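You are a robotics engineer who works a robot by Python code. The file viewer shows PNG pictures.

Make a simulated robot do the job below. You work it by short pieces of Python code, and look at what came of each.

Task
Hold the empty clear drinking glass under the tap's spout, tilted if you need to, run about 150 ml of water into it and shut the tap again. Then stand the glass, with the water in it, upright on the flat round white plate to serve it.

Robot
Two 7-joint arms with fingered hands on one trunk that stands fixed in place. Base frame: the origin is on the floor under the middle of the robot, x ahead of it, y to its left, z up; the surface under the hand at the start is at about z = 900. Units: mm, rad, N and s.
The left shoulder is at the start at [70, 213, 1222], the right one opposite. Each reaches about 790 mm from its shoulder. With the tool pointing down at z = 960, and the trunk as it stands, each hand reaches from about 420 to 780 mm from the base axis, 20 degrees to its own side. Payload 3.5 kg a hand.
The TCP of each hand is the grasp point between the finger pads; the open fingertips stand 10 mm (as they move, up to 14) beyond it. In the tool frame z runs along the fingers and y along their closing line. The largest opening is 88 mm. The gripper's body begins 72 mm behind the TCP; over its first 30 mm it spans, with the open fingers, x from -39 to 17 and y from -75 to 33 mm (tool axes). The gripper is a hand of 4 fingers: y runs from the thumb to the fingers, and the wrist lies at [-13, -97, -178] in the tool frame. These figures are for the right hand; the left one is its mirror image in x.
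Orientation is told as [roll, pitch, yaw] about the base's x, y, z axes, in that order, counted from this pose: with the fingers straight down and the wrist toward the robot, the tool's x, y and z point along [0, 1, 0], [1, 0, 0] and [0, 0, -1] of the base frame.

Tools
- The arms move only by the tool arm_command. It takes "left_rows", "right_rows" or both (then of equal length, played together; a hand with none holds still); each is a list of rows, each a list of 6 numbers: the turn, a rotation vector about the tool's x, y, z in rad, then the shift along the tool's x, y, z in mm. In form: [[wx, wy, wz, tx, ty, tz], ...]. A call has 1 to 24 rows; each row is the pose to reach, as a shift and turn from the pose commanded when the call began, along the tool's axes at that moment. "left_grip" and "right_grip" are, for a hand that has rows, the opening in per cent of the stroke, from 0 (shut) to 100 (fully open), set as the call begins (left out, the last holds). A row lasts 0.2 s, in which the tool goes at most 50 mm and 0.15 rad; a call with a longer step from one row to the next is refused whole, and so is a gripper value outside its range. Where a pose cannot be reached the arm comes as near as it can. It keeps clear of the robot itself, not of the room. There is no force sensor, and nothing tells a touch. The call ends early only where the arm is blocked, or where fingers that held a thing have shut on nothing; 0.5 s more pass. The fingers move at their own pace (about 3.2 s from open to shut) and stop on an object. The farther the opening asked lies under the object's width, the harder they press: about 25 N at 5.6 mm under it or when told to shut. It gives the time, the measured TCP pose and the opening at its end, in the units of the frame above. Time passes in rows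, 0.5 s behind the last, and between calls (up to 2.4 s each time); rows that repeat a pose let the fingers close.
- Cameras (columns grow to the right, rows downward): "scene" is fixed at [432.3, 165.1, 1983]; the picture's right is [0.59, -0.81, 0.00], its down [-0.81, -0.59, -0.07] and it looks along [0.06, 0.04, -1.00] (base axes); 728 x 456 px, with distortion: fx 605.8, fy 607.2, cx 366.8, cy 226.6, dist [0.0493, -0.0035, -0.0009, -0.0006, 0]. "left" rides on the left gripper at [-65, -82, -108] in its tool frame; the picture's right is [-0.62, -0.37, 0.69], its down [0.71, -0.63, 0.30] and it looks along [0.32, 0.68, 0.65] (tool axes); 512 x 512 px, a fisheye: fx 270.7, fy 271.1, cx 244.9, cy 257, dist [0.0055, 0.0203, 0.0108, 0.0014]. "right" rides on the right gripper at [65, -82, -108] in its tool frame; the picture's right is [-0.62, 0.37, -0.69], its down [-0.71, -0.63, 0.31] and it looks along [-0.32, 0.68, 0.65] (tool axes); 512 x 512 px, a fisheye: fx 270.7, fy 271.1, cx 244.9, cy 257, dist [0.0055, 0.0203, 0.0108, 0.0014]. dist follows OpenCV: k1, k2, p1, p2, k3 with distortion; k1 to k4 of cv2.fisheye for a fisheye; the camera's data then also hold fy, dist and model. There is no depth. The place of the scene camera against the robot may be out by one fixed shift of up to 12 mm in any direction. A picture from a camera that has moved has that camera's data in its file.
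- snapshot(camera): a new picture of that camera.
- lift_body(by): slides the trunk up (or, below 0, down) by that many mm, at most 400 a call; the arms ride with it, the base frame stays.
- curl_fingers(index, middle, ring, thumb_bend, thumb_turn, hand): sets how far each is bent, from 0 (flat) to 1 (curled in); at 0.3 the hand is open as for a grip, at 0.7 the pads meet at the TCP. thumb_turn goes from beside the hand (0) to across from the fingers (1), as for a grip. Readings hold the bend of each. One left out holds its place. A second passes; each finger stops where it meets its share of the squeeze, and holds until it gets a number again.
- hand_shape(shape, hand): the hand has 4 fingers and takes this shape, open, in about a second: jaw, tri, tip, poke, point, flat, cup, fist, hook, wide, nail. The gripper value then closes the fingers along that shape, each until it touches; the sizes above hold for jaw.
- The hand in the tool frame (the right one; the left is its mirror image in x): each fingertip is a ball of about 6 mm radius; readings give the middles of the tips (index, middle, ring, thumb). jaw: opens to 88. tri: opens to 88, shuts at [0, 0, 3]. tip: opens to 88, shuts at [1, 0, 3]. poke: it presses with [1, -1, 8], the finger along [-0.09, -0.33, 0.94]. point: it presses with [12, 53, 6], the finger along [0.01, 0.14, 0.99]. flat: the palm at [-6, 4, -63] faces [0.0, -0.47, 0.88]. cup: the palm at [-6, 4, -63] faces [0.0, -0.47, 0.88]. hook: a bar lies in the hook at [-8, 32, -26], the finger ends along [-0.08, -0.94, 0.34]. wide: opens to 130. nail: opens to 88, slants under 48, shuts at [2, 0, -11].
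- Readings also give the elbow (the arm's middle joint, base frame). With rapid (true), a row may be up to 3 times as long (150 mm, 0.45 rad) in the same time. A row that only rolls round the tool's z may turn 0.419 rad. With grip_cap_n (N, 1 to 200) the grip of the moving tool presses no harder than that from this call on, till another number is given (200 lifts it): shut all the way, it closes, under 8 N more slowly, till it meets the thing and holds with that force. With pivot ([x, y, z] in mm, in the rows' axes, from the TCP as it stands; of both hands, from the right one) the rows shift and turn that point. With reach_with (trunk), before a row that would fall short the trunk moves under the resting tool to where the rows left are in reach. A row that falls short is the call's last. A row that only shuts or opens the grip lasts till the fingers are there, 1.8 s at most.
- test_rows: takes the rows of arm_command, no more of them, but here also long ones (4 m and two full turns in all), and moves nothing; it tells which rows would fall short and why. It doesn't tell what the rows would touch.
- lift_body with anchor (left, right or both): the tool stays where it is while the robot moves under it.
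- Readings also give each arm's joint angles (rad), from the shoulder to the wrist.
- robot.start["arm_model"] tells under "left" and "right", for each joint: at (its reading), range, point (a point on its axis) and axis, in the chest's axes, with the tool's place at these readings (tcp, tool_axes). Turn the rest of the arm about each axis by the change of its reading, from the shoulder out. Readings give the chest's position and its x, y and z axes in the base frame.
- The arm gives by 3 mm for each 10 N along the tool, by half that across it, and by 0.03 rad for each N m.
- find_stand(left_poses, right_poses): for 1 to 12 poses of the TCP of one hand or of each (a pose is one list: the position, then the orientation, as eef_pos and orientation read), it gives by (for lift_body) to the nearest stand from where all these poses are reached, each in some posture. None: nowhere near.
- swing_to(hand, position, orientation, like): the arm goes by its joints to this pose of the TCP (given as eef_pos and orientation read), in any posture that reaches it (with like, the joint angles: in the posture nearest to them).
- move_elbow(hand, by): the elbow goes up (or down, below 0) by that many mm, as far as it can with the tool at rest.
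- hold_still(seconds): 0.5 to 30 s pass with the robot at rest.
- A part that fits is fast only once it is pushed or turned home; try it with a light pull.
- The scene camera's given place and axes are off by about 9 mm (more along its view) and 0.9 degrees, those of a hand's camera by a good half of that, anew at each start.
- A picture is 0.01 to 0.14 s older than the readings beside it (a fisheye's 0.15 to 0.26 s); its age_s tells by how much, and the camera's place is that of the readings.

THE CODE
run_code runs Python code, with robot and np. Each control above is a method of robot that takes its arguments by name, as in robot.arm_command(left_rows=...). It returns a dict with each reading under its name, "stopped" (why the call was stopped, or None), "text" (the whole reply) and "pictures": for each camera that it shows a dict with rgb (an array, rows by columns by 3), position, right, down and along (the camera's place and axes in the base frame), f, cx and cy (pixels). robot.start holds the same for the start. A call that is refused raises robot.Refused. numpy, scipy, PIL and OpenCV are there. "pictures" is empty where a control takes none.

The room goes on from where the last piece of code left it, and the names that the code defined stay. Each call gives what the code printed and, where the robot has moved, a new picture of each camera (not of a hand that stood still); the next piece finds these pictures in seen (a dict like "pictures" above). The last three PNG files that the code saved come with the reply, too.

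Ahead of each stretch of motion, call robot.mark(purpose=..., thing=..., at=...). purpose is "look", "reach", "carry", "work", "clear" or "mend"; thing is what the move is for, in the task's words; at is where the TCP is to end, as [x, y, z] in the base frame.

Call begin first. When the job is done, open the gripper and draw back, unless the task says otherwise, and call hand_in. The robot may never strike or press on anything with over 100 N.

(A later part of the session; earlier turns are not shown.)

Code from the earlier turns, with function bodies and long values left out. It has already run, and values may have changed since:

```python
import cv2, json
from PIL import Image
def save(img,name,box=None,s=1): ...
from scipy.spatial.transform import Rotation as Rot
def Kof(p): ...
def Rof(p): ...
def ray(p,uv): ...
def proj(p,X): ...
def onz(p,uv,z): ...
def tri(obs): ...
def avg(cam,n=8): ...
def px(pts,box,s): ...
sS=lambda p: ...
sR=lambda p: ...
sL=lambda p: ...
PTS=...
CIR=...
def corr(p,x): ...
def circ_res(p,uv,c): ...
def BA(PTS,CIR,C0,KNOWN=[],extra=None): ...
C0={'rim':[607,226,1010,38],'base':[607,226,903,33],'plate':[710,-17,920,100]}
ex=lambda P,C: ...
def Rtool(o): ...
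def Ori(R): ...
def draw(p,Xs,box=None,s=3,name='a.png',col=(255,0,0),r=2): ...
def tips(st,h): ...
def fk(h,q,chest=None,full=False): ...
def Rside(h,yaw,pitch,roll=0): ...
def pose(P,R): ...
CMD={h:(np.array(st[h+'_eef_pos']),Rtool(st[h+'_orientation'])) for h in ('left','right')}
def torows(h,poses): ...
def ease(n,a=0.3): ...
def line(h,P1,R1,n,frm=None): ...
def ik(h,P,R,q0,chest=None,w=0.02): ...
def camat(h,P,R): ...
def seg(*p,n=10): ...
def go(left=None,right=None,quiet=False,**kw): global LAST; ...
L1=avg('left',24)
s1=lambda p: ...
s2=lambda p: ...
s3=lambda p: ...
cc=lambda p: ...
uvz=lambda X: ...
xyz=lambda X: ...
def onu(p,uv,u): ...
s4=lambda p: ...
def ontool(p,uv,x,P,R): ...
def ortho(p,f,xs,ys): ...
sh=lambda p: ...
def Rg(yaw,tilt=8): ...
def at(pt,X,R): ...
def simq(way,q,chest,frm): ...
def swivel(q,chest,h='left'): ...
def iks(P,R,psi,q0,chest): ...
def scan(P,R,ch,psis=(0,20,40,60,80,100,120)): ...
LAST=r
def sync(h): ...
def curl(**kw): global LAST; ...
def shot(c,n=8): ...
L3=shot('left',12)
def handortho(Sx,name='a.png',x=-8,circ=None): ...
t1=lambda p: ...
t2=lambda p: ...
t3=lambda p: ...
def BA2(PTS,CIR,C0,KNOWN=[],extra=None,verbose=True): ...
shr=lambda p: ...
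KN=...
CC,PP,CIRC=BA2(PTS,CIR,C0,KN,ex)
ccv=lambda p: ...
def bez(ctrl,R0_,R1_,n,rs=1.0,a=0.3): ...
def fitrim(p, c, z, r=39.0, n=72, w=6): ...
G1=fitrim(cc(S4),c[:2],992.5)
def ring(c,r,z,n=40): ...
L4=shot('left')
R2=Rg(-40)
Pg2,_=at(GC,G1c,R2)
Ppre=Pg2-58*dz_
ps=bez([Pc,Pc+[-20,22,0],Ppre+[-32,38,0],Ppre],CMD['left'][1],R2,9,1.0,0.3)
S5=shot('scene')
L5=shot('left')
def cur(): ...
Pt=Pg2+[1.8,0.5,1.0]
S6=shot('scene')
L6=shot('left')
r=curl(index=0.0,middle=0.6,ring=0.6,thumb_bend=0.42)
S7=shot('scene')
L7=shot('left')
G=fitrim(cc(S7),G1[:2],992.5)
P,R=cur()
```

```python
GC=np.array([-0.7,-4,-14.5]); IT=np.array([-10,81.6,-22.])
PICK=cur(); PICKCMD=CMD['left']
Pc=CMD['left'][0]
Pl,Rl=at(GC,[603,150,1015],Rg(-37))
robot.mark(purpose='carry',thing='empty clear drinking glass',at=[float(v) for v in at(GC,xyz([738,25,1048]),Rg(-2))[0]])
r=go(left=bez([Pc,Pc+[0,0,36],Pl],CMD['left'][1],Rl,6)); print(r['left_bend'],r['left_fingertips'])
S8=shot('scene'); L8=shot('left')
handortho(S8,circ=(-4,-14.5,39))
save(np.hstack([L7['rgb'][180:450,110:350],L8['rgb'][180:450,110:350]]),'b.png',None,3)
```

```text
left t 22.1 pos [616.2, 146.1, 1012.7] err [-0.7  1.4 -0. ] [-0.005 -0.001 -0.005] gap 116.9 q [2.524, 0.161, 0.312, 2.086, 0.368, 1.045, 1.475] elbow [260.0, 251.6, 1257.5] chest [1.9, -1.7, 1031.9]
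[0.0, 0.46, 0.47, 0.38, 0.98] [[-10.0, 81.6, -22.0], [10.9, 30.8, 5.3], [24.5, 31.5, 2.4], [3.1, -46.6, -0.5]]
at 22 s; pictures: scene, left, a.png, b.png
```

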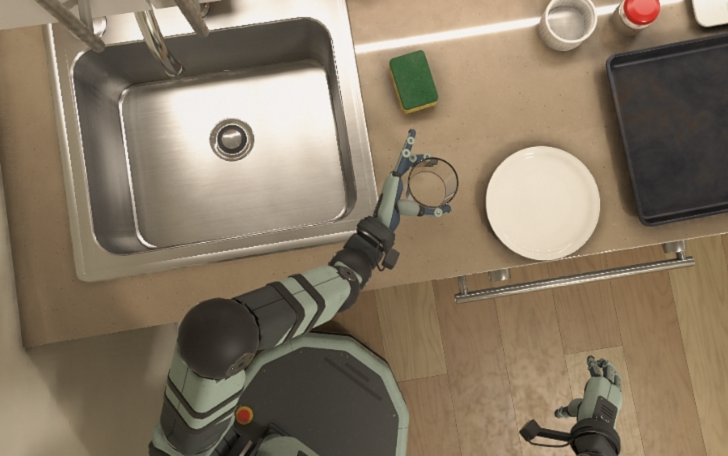

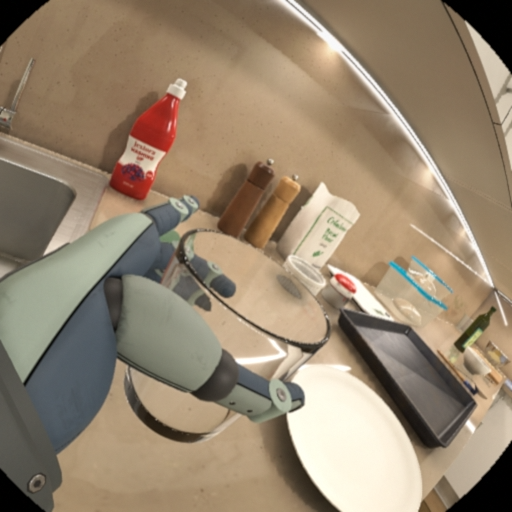

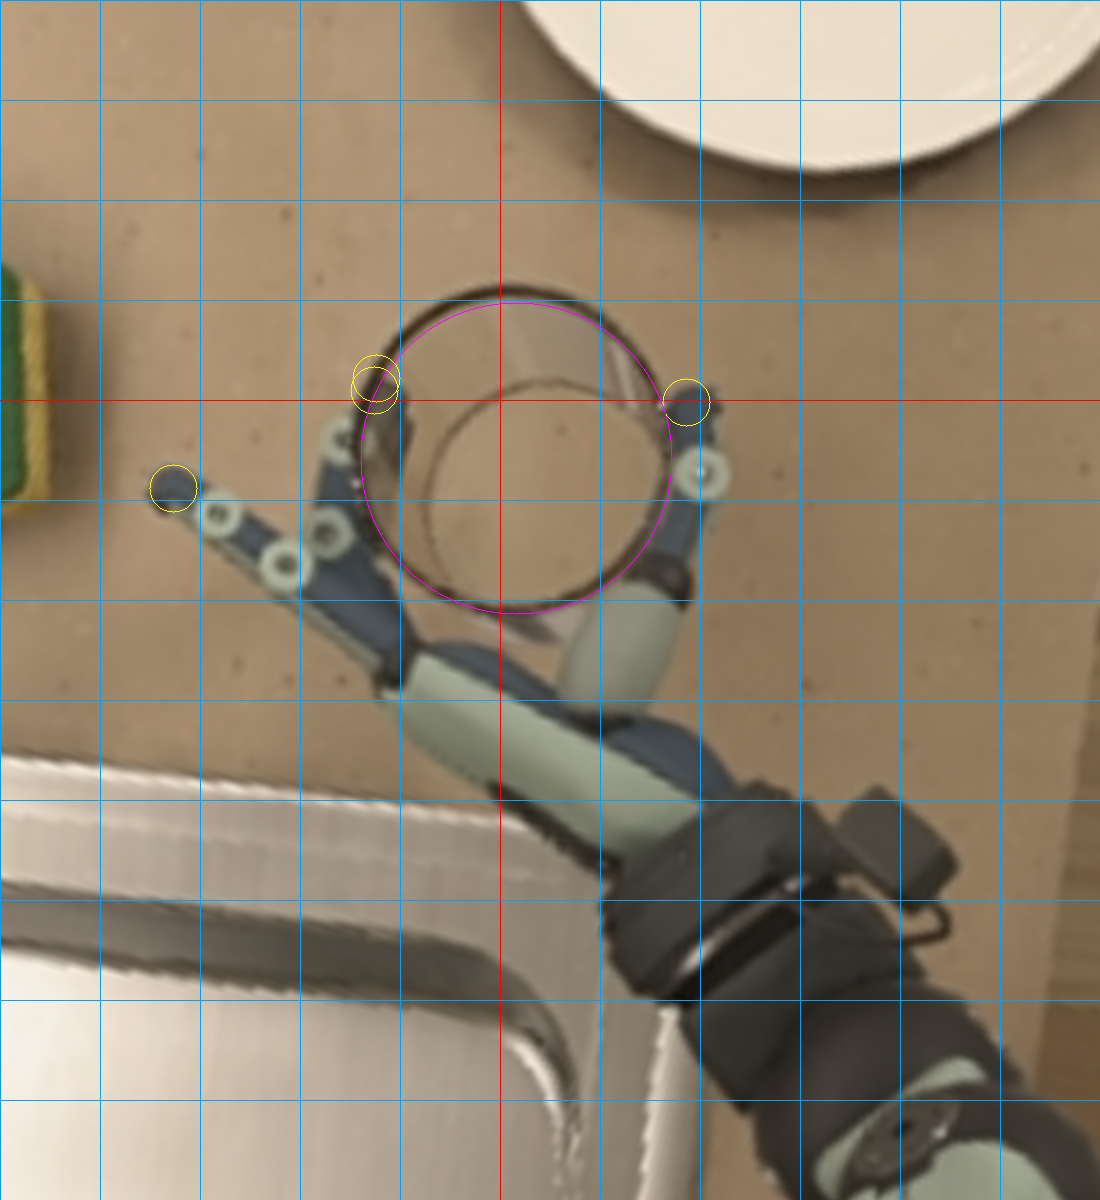

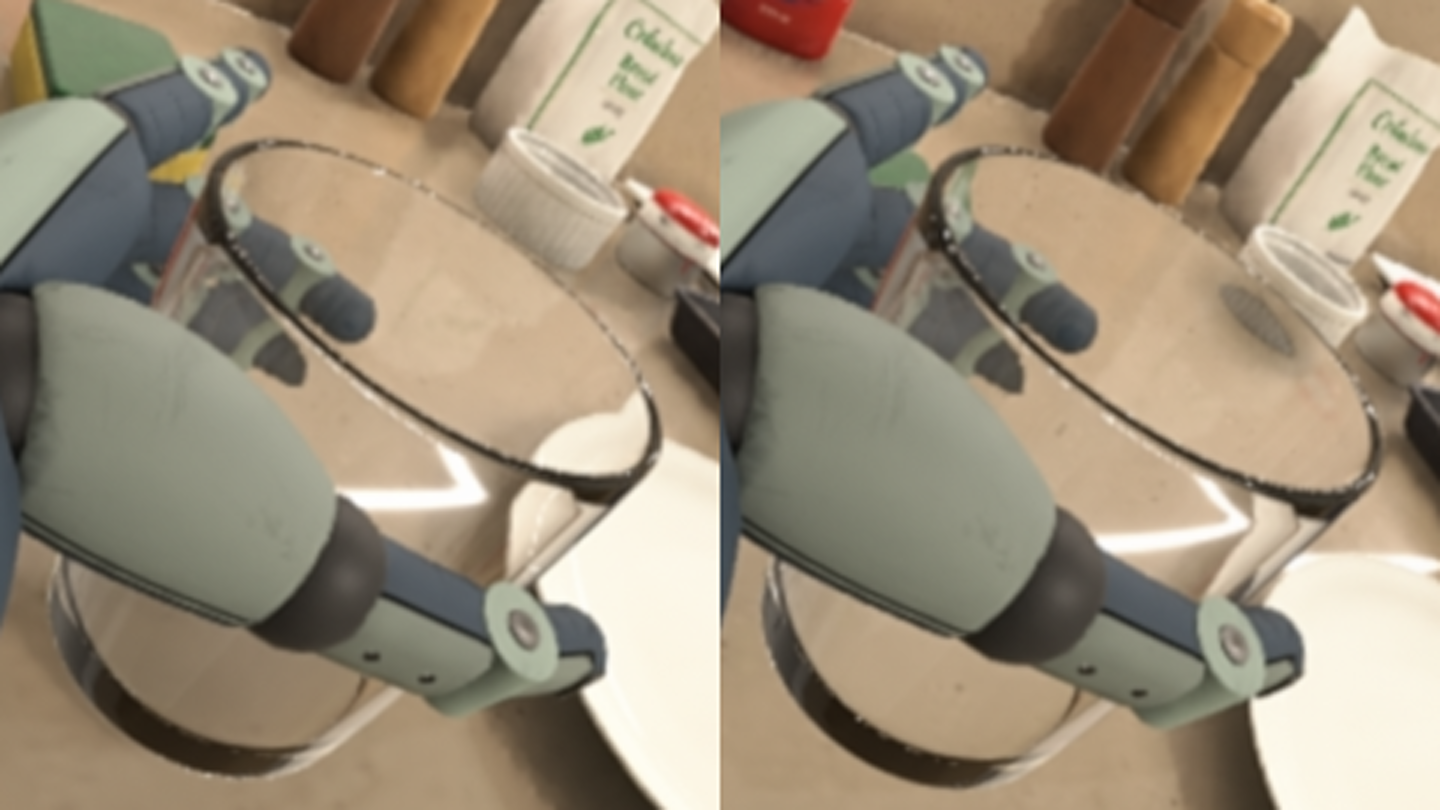

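```python
FILL=at(GC,xyz([738,25,1046]),Rg(-2))
Pc=CMD['left'][0]
ps=bez([Pc,Pc+[-10,120,30],at(GC,xyz([700,-80,1046]),Rg(-10))[0],FILL[0]],CMD['left'][1],FILL[1],14)
t=robot.test_rows(left_rows=torows('left',ps))['text']; print(t)
if 'every row' in t:
    robot.mark(purpose='carry',thing='empty clear drinking glass',at=[float(v) for v in FILL[0]])
    r=go(left=ps); print(r['left_bend'],r['left_fingertips'],uvz(r['left_elbow']))
    S9=shot('scene'); L9=shot('left',16)
    draw(cc(L9),np.array([PP[k] for k in PP]),(130,30,380,280),5,'a.png')
    draw(cc(S9),np.r_[[PP['spout']],[PP['spout']-[0,0,39]],tips(LAST,'left')],(90,0,260,170),7,'b.png')
```

```text
every row is in reach
left fingertips at the last pose, as now bent (base frame): [[497.0, 630.0, 1060.0], [519.0, 579.0, 1033.0], [514.0, 580.0, 1019.0], [512.0, 501.0, 1037.0]]
left t 25.9 pos [513.3, 549.2, 1042.9] err [ 0.2  1.  -0.8] [-0.006  0.001 -0.004] gap 116.9 q [2.731, 0.337, -0.785, 2.032, -0.375, 0.892, 1.208] elbow [195.9, 331.1, 1274.3] chest [3.4, 0.6, 1033.1]
[0.0, 0.46, 0.47, 0.38, 0.98] [[-10.0, 81.6, -22.0], [10.9, 30.8, 5.3], [24.5, 31.5, 2.4], [3.1, -46.6, -0.5]] [ 373.598   91.808 1274.3  ]
at 26 s; pictures: scene, left, a.png, b.png
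```

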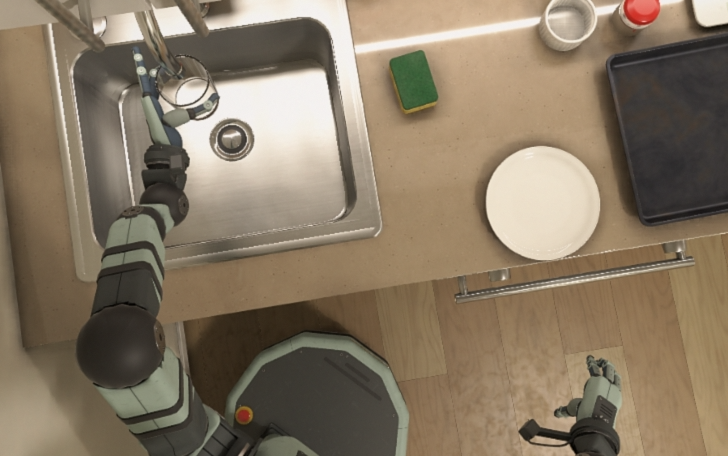

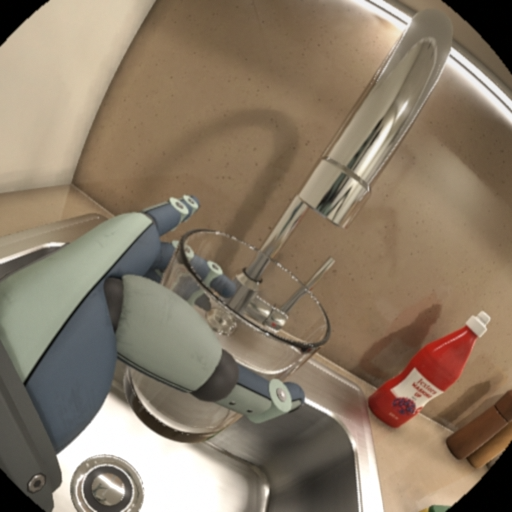

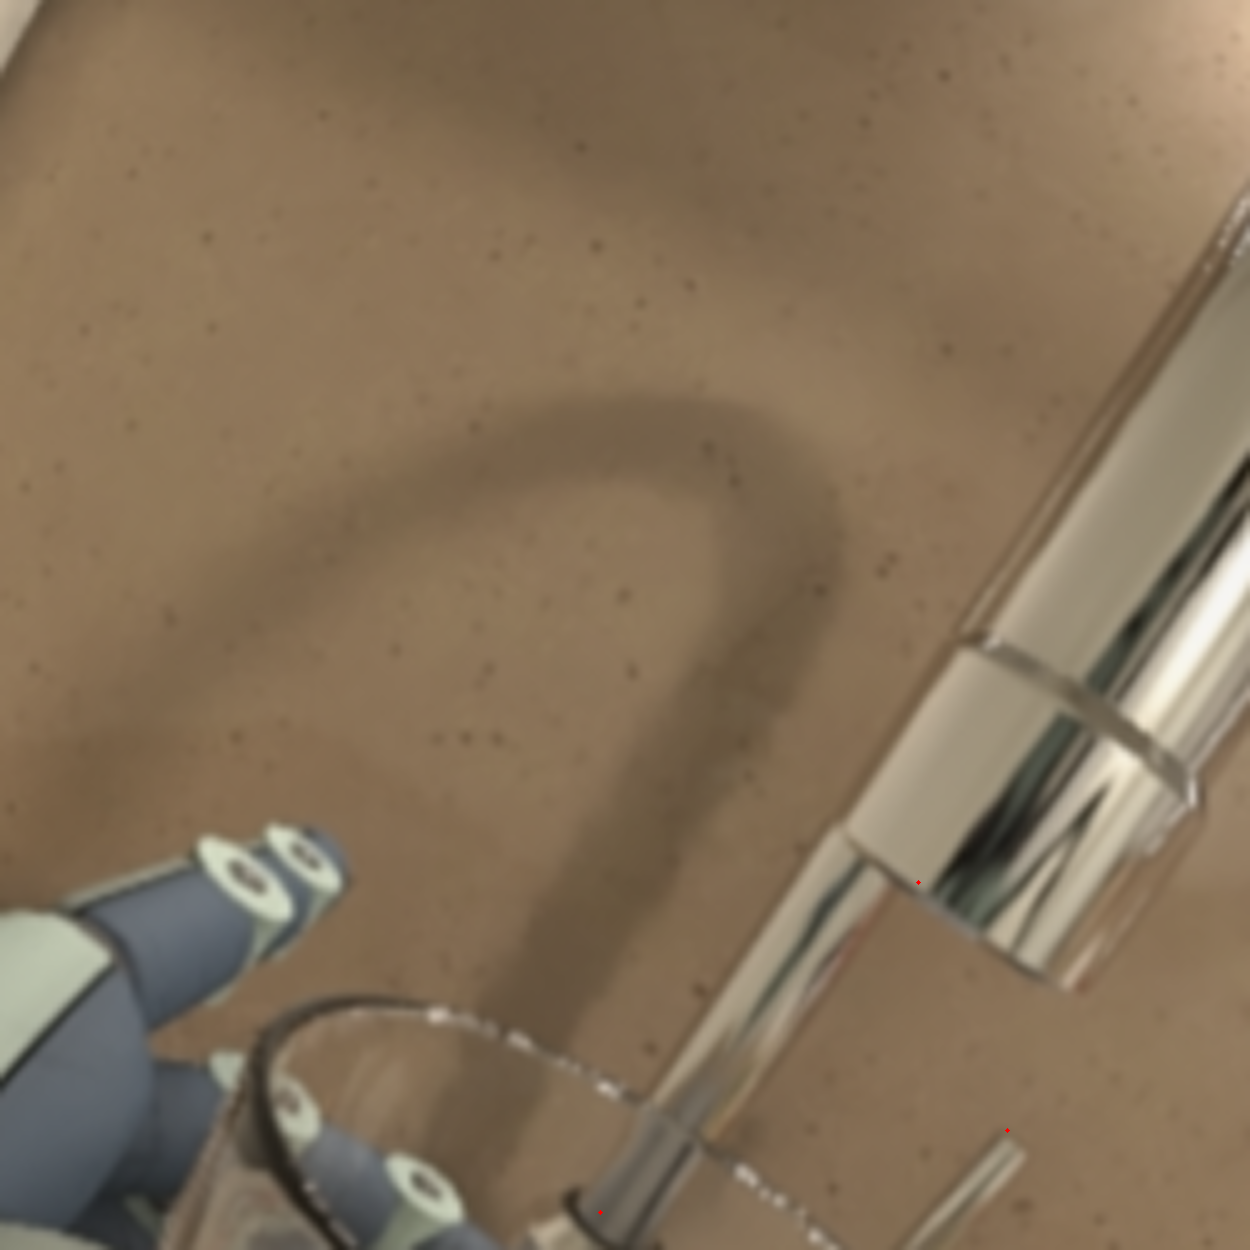

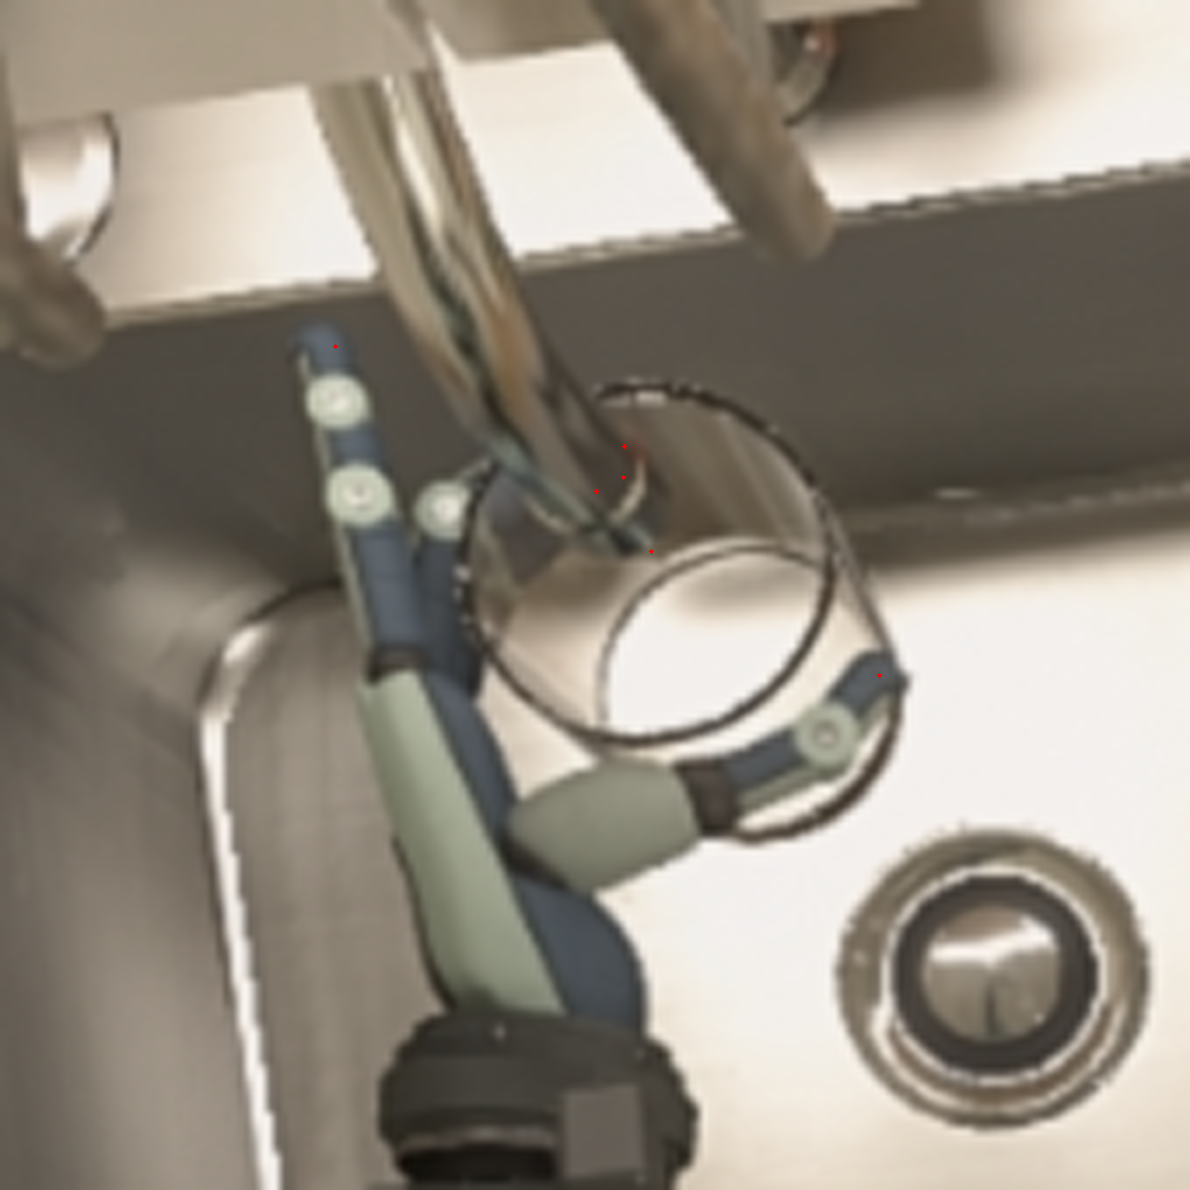

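```python
RL=Rg(3.5)
PRE=at(IT,xyz([895,-21,1042]),RL)
OUT=np.r_[seg([-10,80,-14],[-10,89,-20],[-10,83,-31],[-10,58,-48],[0,32,-73],[10,20,-92],[10,-25,-122],[10,-25,-135],[10,-37,-155],[10,-46,-172],[13,-60,-200],[13,-100,-260]),seg([-10,80,-14],[-10,52,-34],[10,46,-10],[10,36,10],[10,27,12]),seg([3,-41,3],[3,-47,7],[3,-56,0],[3,-58,-20])]
def wet(P,R,s=(740,23)): return np.linalg.norm(uvz(P+OUT@R.T)[:,:2]-s,axis=1).min()
Pc=CMD['left'][0]
ps=bez([Pc,at(GC,xyz([735,-85,1030]),RL)[0],at(GC,xyz([780,-98,1027]),RL)[0],PRE[0]],CMD['left'][1],RL,9)
for P,R in ps: print(uvz(P+R@GC).round(),uvz(P+R@IT).round(),round(wet(P,R)),uvz(P+R@[13,-52,-118]).round())
t=robot.test_rows(left_rows=torows('left',ps))['text']; print(t)
if 'every row' in t:
    robot.mark(purpose='reach',thing="tap's lever",at=[float(v) for v in PRE[0]])
    r=go(left=ps); print(r['left_bend'],r['left_fingertips'],uvz(r['left_elbow']))
    S10=shot('scene'); L10=shot('left',16)
    draw(cc(L10),np.r_[[PP[k] for k in PP],tips(LAST,'left')],(90,130,290,330),6.5,'a.png')
    draw(cc(S10),np.r_[[PP['spout']],[PP['spout']-[0,0,70]],tips(LAST,'left')],(130,0,300,170),7,'b.png')
```

```text
[ 738.   21. 1045.] [ 796.   83. 1061.] 38 [ 632.   66. 1042.]
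[ 738.    4. 1043.] [ 796.   66. 1058.] 39 [ 632.   48. 1040.]
[ 741.  -24. 1039.] [ 798.   39. 1054.] 19 [ 634.   18. 1035.]
[ 749.  -53. 1034.] [ 805.   11. 1049.] 10 [ 642.  -12. 1031.]
[ 766.  -77. 1030.] [ 822.  -12. 1046.] 30 [ 659.  -37. 1027.]
[ 793.  -89. 1028.] [ 848.  -23. 1043.] 42 [ 685.  -51. 1025.]
[ 822.  -90. 1027.] [ 875.  -24. 1042.] 51 [ 712.  -54. 1024.]
[ 839.  -89. 1027.] [ 891.  -22. 1042.] 46 [ 729.  -54. 1024.]
[ 843.  -88. 1027.] [ 895.  -21. 1042.] 45 [ 733.  -53. 1024.]
every row is in reach
left fingertips at the last pose, as now bent (base frame): [[642.0, 624.0, 1041.0], [669.0, 576.0, 1014.0], [664.0, 577.0, 1000.0], [670.0, 498.0, 1018.0]]
left t 28.2 pos [668.3, 544.6, 1021.3] err [ 1.8 -0.6 -3.3] [-0.003  0.004 -0.005] gap 116.9 q [2.347, 0.394, -0.227, 1.44, 0.342, 0.66, 1.576] elbow [283.5, 332.7, 1201.3] chest [2.9, 0.9, 1033.0]
[0.0, 0.46, 0.47, 0.38, 0.98] [[-10.0, 81.6, -22.0], [10.9, 30.8, 5.3], [24.5, 31.5, 2.4], [3.1, -46.6, -0.5]] [ 436.05    30.359 1201.3  ]
at 28 s; pictures: scene, left, a.png, b.png
```

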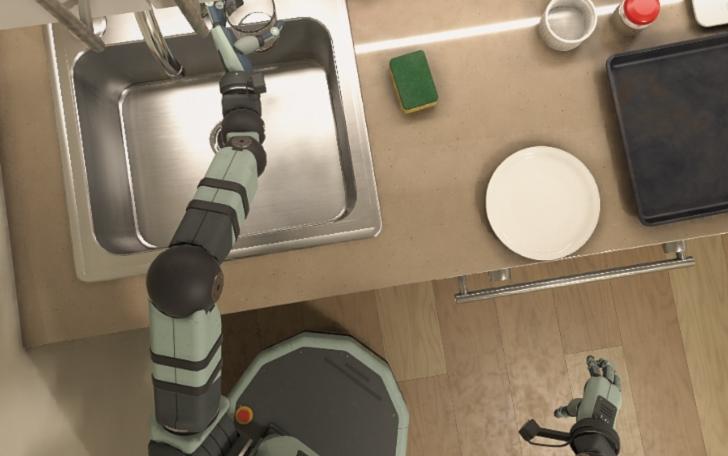

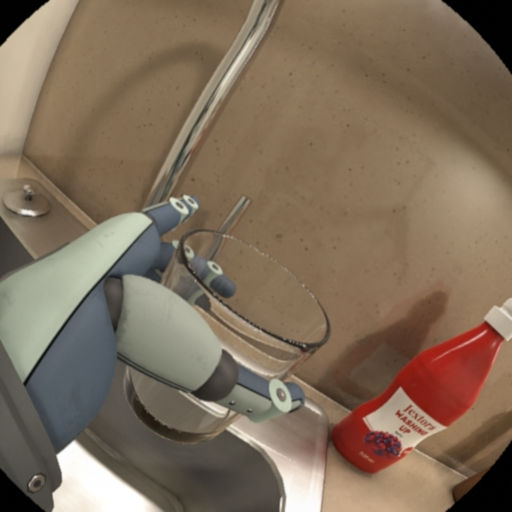

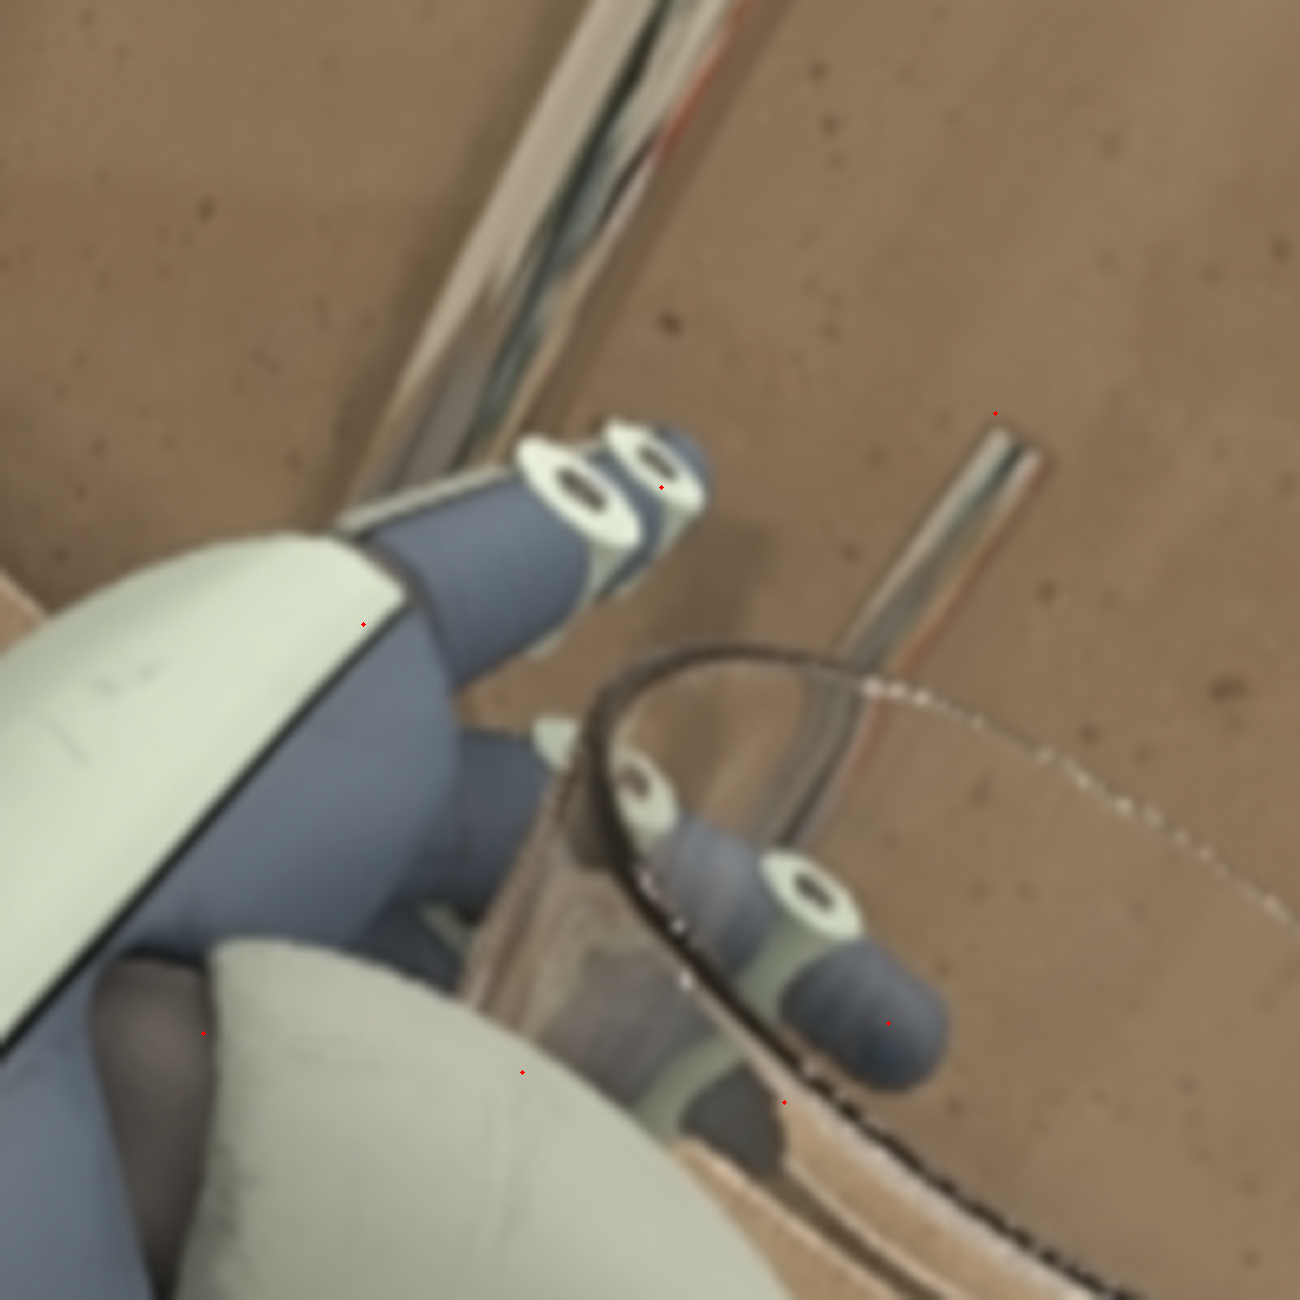

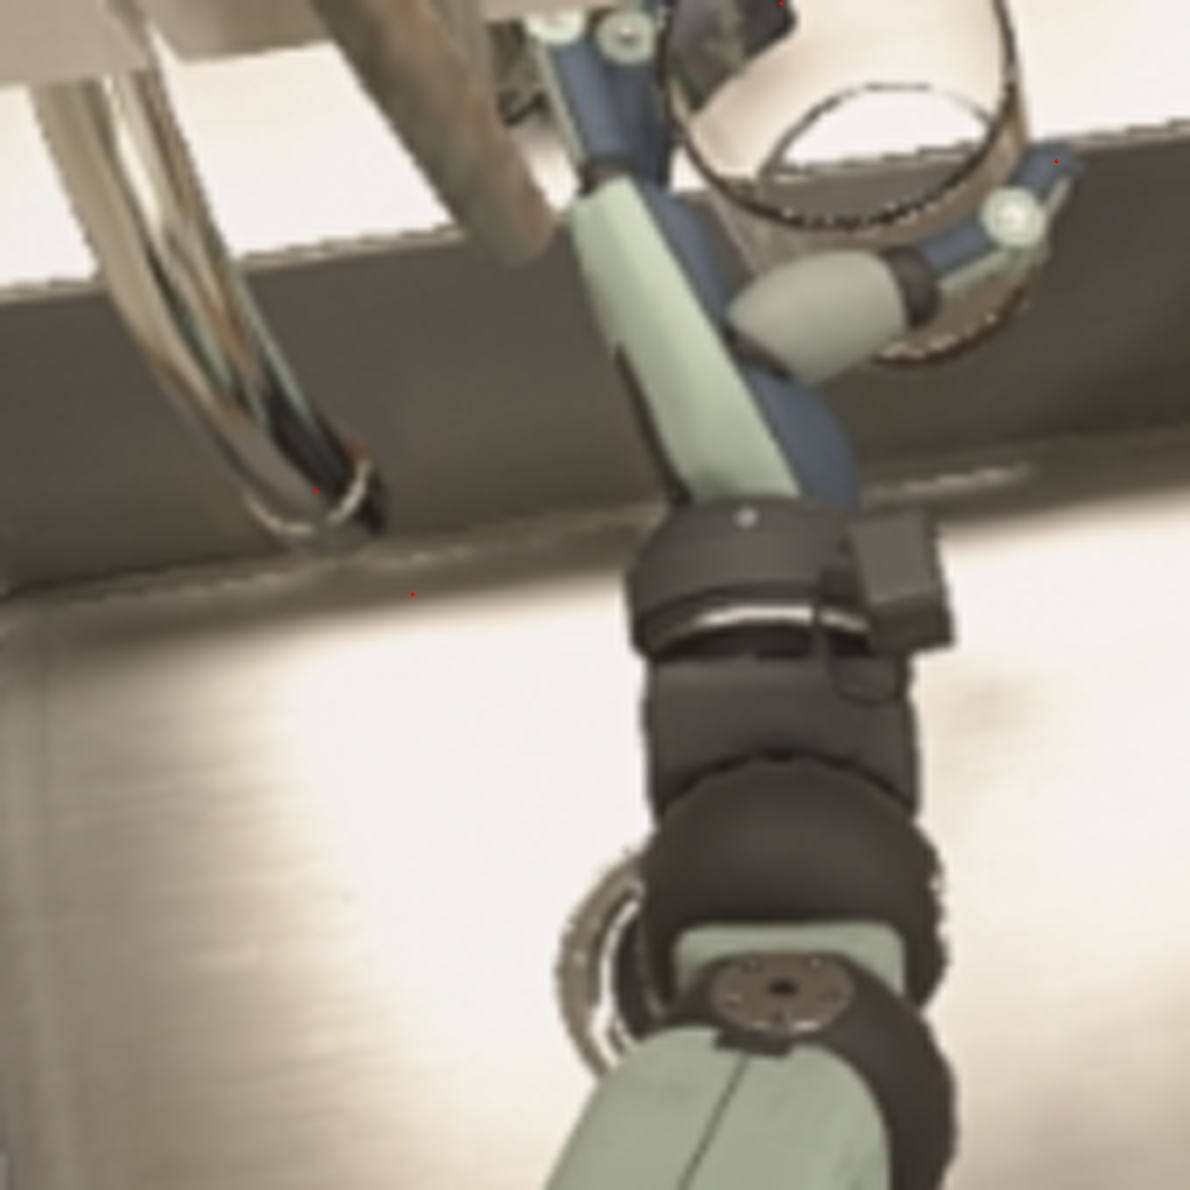

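```python
PTS['levtop']+=[(L9,px((1016,1144),(130,30),5)),(L10,px((1021,442),(90,130),6.5)),(L4,px((229,139),(0,0),2.6))]
PTS['spout']+=[(L9,px((962,908),(130,30),5))]
ims=[]
for p in (L1,L3,L4,L5,L8,L9,L10):
    u=proj(cc(p),PP['levtop']).round().astype(int); b=(max(u[0]-20,0),u[1]-15); print(b)
    im=cv2.resize(p['rgb'][b[1]:b[1]+40,b[0]:b[0]+40],None,fx=8,fy=8,interpolation=cv2.INTER_CUBIC).copy()
    for q_,uv in PTS['levtop']:
        if q_ is p: v=((uv-b+.5)*8-.5).round().astype(int); cv2.circle(im,tuple(v.tolist()),2,(255,0,0),-1)
    ims.append(im)
ims.append(ims[0]*0)
Image.fromarray(np.vstack([np.hstack(ims[:4]),np.hstack(ims[4:])])).save('a.png')
CC,PP,CIRC=BA2(PTS,CIR,C0,KN,ex)
P,R=cur(); c1,c0=ccv(L10),cc(L10)
loc=lambda X:c0['position']+Rof(c0)@Rof(c1).T@(X-c1['position'])
print('lever top in the frame of this reading',uvz(loc(PP['levtop'])),'index',uvz(P+R@IT))
save(L9['rgb'],'b.png',(200,240,350,360),9)
```

```text
(np.int64(210), np.int64(129))
(np.int64(138), np.int64(87))
(np.int64(68), np.int64(38))
(np.int64(30), np.int64(20))
(np.int64(13), np.int64(43))
(np.int64(311), np.int64(241))
(np.int64(223), np.int64(178))
spTL [751.1 333.6 931.3] [ 764.  -303.   931.3] 0.5
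spTR [798.  298.7 932.6] [ 771.9 -360.9  932.6] 0.4
spBR [744.6 227.6 930.4] [ 683.7 -372.5  930.4] 0.3
spBL [697.4 263.1 930.2] [ 676.1 -314.   930.2] 0.4
drain [488.1 531.3 733. ] [721.1  23.2 733. ] 0.1
sinkc [497.8 173.3 903.2] [ 472.2 -234.3  903.2] 0.6
spout [ 501.5  544.6 1107.8] [ 740.    23.  1107.8] 0.5
levtop [ 682.1  632.5 1057.9] [ 929.1  -44.5 1057.9] 0.3
reddot [667.  630.1 951.3] [916.9 -35.4 951.3] 0.1
ring [636.4 681.2 984. ] [932.   22.2 984. ] 0.3
tbase [636.9 682.6 902.7] [933.3  22.9 902.7] 0.2
knob [494.5 806.9 926.9] [922.4 211.6 926.9] 0.4
rim [608.1 216.3 993.   38.8] [0.31, 0.4, 0.38, 0.37, 0.59]
base [608.  216.2 911.3  32.9] [0.5, 0.86, 0.47, 0.77]
plate [707.3 -25.7 920.1  99.6] [0.39, 0.21, 0.47]
known left [-1.31   2.766]
known left [-0.265  0.264]
known left [1.182 2.338]
known right [0.009 0.345]
known right [-0.164 -1.391]
known right [ 0.043 -0.24 ]
known scene [-1.248 -0.219]
known scene [-1.656  0.397]
[[-4.331  4.075 14.955 -0.003  0.014 -0.   ]
 [-0.746 -3.125  5.729 -0.002  0.012  0.003]
 [-1.948  1.899 -1.403 -0.007 -0.004 -0.001]]
[[-0.32   0.699 -0.274 -0.003 -0.001 -0.   ]
 [ 0.012  0.001 -1.157 -0.002  0.001 -0.001]
 [ 1.192 -0.354  2.136 -0.     0.001  0.003]
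 [ 0.565 -0.29  -0.284  0.001  0.     0.   ]
 [-1.048 -0.397  0.434  0.002  0.    -0.001]
 [-1.067 -0.948 -0.181  0.001 -0.001 -0.   ]
 [ 0.304  0.008  0.246 -0.     0.001  0.   ]]
lever top in the frame of this reading [ 929.423  -46.187 1057.578] index [ 896.272  -22.85  1038.631]
at 28 s; pictures: a.png, b.png
```

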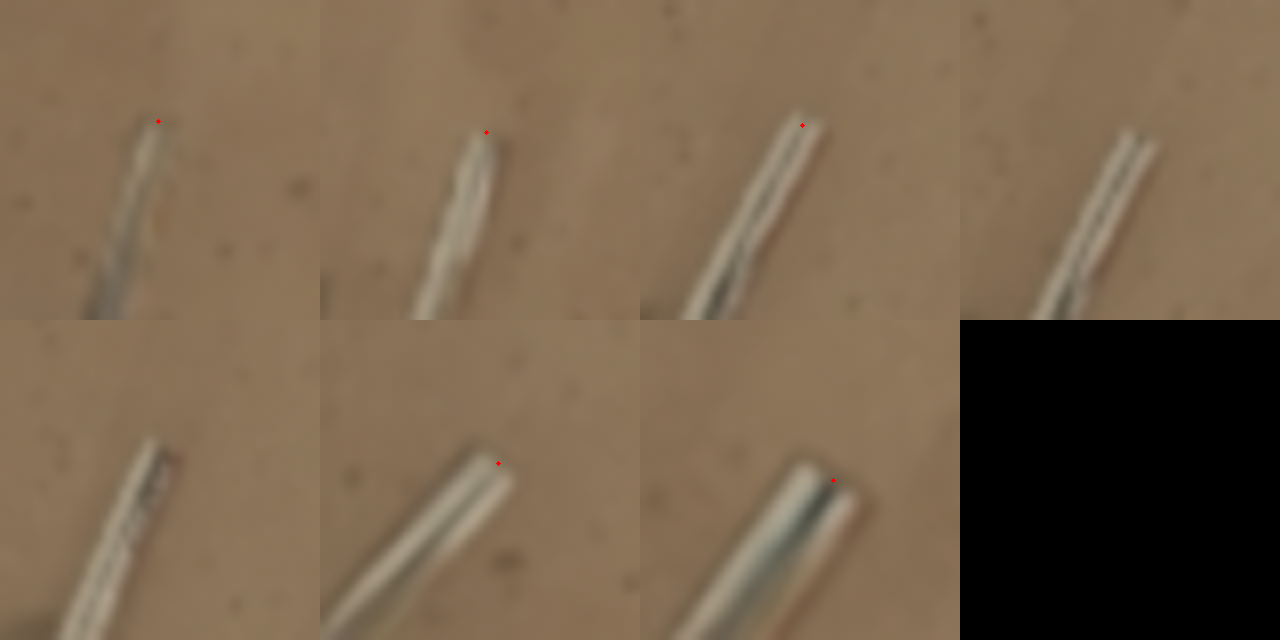

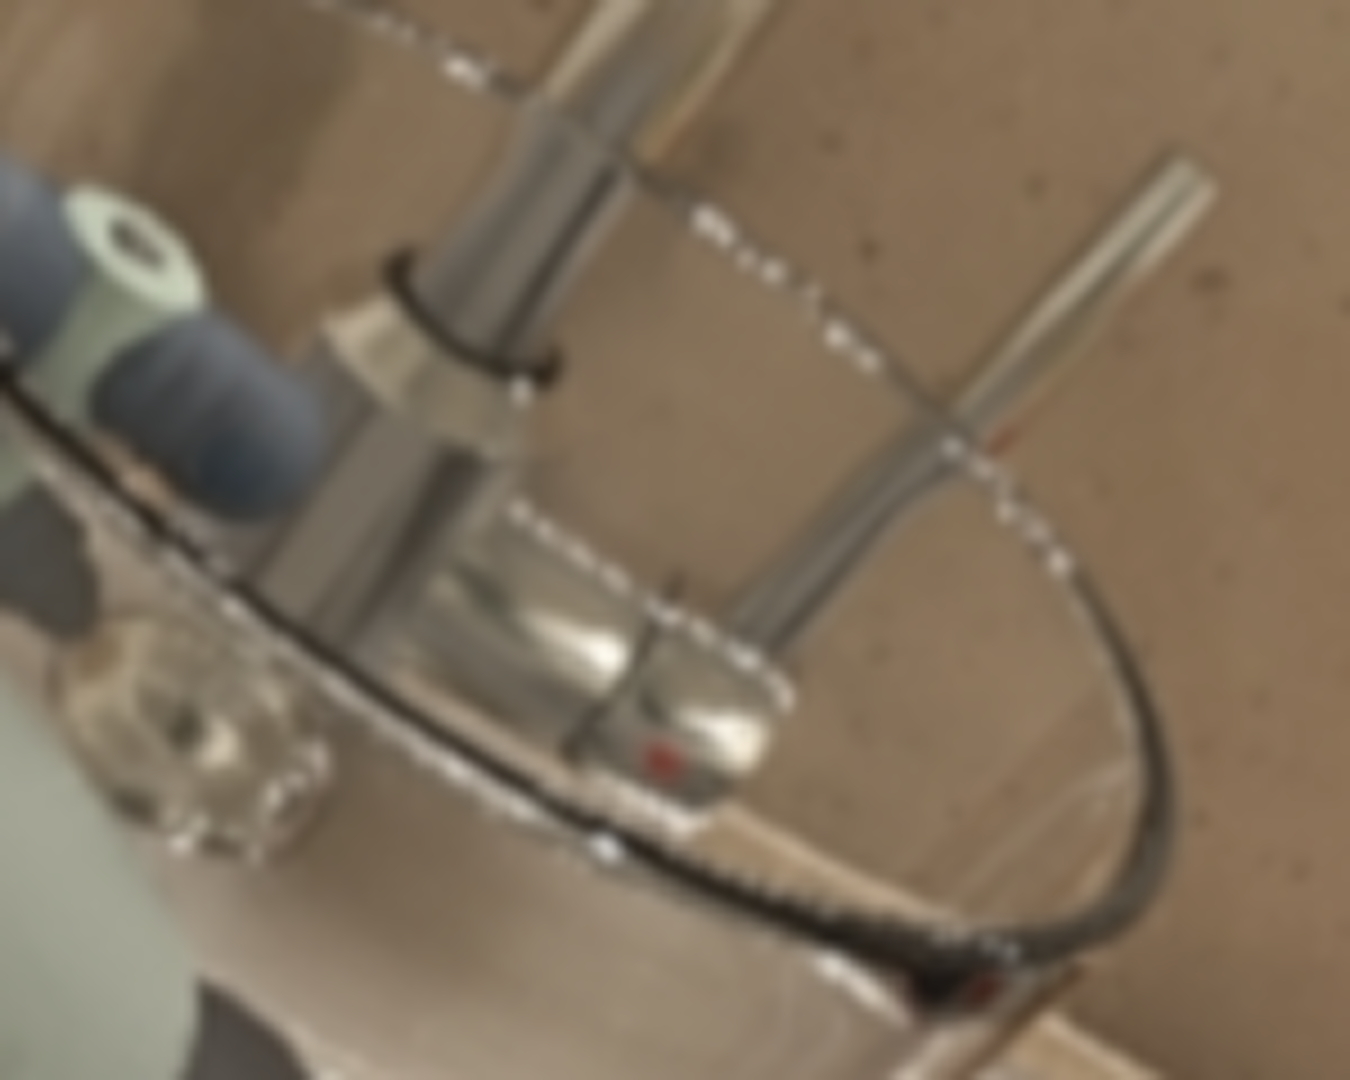

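```python
from scipy.interpolate import CubicSpline, PchipInterpolator
def spl(W,n,a=0.2,dense=False):
    W=np.array(W,float); s=np.r_[0,np.cumsum(np.linalg.norm(np.diff(W[:,:3],axis=0),axis=1))]
    cs=CubicSpline(s,W[:,:2],bc_type='natural'); pc=PchipInterpolator(s,W[:,2:]); t=np.linspace(0,s[-1],500); B=np.c_[cs(t),pc(t)]
    l=np.r_[0,np.cumsum(np.linalg.norm(np.diff(B[:,:3],axis=0),axis=1))]; l/=l[-1]
    out=[]
    for e in (np.linspace(0,1,n) if dense else ease(n,a)):
        b=[np.interp(e,l,B[:,j]) for j in range(4)]; out.append(at(GC,xyz(b[:3]),Rg(b[3])))
    return out
def gnow():
    P,R=CMD['left']; y=np.degrees(Rot.from_matrix(R@Rg(0).T).as_rotvec()[2]); return np.r_[uvz(P+R@GC),y]
MID=[[705,-88,1034,-4],[655,-42,1040,-6],[664,18,1044,-2],[700,34,1046,2],[738,22,1046,3]]
W=[[885,-107,1029,3.5],[850,-101,1029,3.5]]+MID
dn=spl(W,60,dense=True); print([round(wet(*p)) for p in dn])
ps=spl(W,12); print([round(np.linalg.norm(a[0]-b[0])) for a,b in zip(ps[:-1],ps[1:])])
print(robot.test_rows(left_rows=torows('left',[at(GC,xyz(W[0][:3]),RL)]+ps))['text'])
q=np.array(LAST['left_joint angles']); ch=np.array(LAST['chest position'])
for P,R in ps: q,e=iks(P,R,3,q,ch); print(uvz(P+R@GC).round(),q.round(2))
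```

```text
[53, 54, 54, 55, 55, 56, 57, 57, 58, 59, 59, 57, 55, 54, 52, 51, 50, 50, 51, 52, 53, 54, 54, 53, 52, 51, 49, 46, 43, 40, 36, 32, 29, 26, 24, 21, 17, 16, 16, 19, 22, 25, 28, 33, 37, 38, 34, 31, 28, 25, 22, 19, 17, 17, 18, 20, 24, 28, 33, 38]
[27, 41, 42, 42, 41, 41, 41, 41, 40, 27, 7]
every row is in reach
left fingertips at the last pose, as now bent (base frame): [[492.0, 627.0, 1060.0], [518.0, 579.0, 1033.0], [513.0, 579.0, 1019.0], [517.0, 500.0, 1037.0]]
[ 879. -106. 1029.] [ 2.23  0.43 -0.14  1.19  0.34  0.54  1.5 ]
[ 852. -101. 1029.] [ 2.32  0.4  -0.17  1.37  0.38  0.62  1.55]
[ 811.  -99. 1029.] [ 2.42  0.36 -0.19  1.59  0.43  0.72  1.62]
[ 770.  -99. 1031.] [ 2.52  0.32 -0.21  1.79  0.44  0.81  1.66]
[ 729.  -95. 1033.] [ 2.61  0.28 -0.23  1.97  0.43  0.9   1.68]
[ 690.  -81. 1035.] [ 2.71  0.26 -0.28  2.15  0.4   0.98  1.69]
[ 661.  -53. 1039.] [ 2.82  0.24 -0.42  2.3   0.16  1.05  1.52]
[ 651.  -14. 1042.] [ 2.88  0.24 -0.67  2.37 -0.3   1.07  1.16]
[ 669.   22. 1044.] [ 2.88  0.27 -0.79  2.33 -0.39  1.03  1.09]
[ 706.   34. 1046.] [ 2.85  0.31 -0.7   2.19 -0.12  0.98  1.31]
[ 732.   25. 1046.] [ 2.79  0.34 -0.63  2.09  0.    0.93  1.4 ]
[ 738.   22. 1046.] [ 2.78  0.35 -0.61  2.06  0.02  0.92  1.41]
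at 28 s; pictures: scene
```

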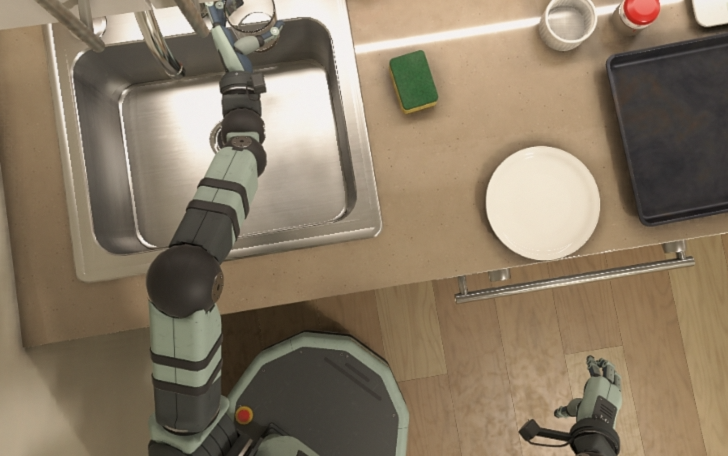

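```python
MID=[[703,-88,1034,-4],[649,-42,1040,-6],[659,20,1044,-2],[697,38,1046,2],[738,22,1046,3]]
OFF=np.array([1.3,-1.85,-3.4])
tipp=lambda u,v,z=1044:at(IT,xyz(np.array([u,v,z])-OFF),RL)
def levortho(p,u=930):
    vs=np.arange(50,-100,-0.25); zs=np.arange(1110,1000,-0.25)
    im=ortho(cc(p),lambda v,z:xyz(np.c_[0*v+u,v,z]),vs,zs)
    for v in range(-90,50,10): cv2.line(im,(int((50-v)*4),0),(int((50-v)*4),190 if v%50==0 else 170),(0,160,255),1)
    return im
def sdiff(Sa,Sb,name='b.png',g=6):
    a=Sa['rgb'][45:165,150:270].astype(float); b=Sb['rgb'][45:165,150:270].astype(float)
    save(np.hstack([b,np.clip(128+(b-a)*g,0,255)]).astype(np.uint8),name,None,6)
ps=[tipp(902,-23.5,1040),tipp(916,-25,1042),tipp(930,-26.5,1043.5),tipp(936.5,-29),tipp(937.5,-32),tipp(937.5,-34.5),tipp(937.5,-36.5)]
robot.mark(purpose='work',thing="tap's lever",at=[float(v) for v in ps[-1][0]])
r=go(left=ps); P,R=cur(); print(r['left_bend'],r['left_fingertips'],uvz(P+R@np.array(r['left_fingertips'][0])))
S11=shot('scene',2); L11=shot('left',2)
Image.fromarray(np.vstack([levortho(L10),levortho(L11)])).save('a.png'); sdiff(S10,S11)
```

```text
left t 30.7 pos [705.9, 562.4, 1028.9] err [ 0.8 -2.6 -1.1] [-0.003  0.004 -0.005] gap 114.2 q [2.22, 0.394, -0.22, 1.175, 0.3, 0.506, 1.56] elbow [299.5, 332.1, 1174.3] chest [3.1, -0.5, 1030.5]
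[0.0, 0.45, 0.47, 0.38, 0.92] [[-11.2, 83.9, -25.5], [11.0, 33.1, 4.5], [24.5, 31.5, 2.4], [-10.3, -42.3, 2.1]] [ 934.353  -33.383 1048.003]
at 31 s; pictures: scene, left, a.png, b.png
```

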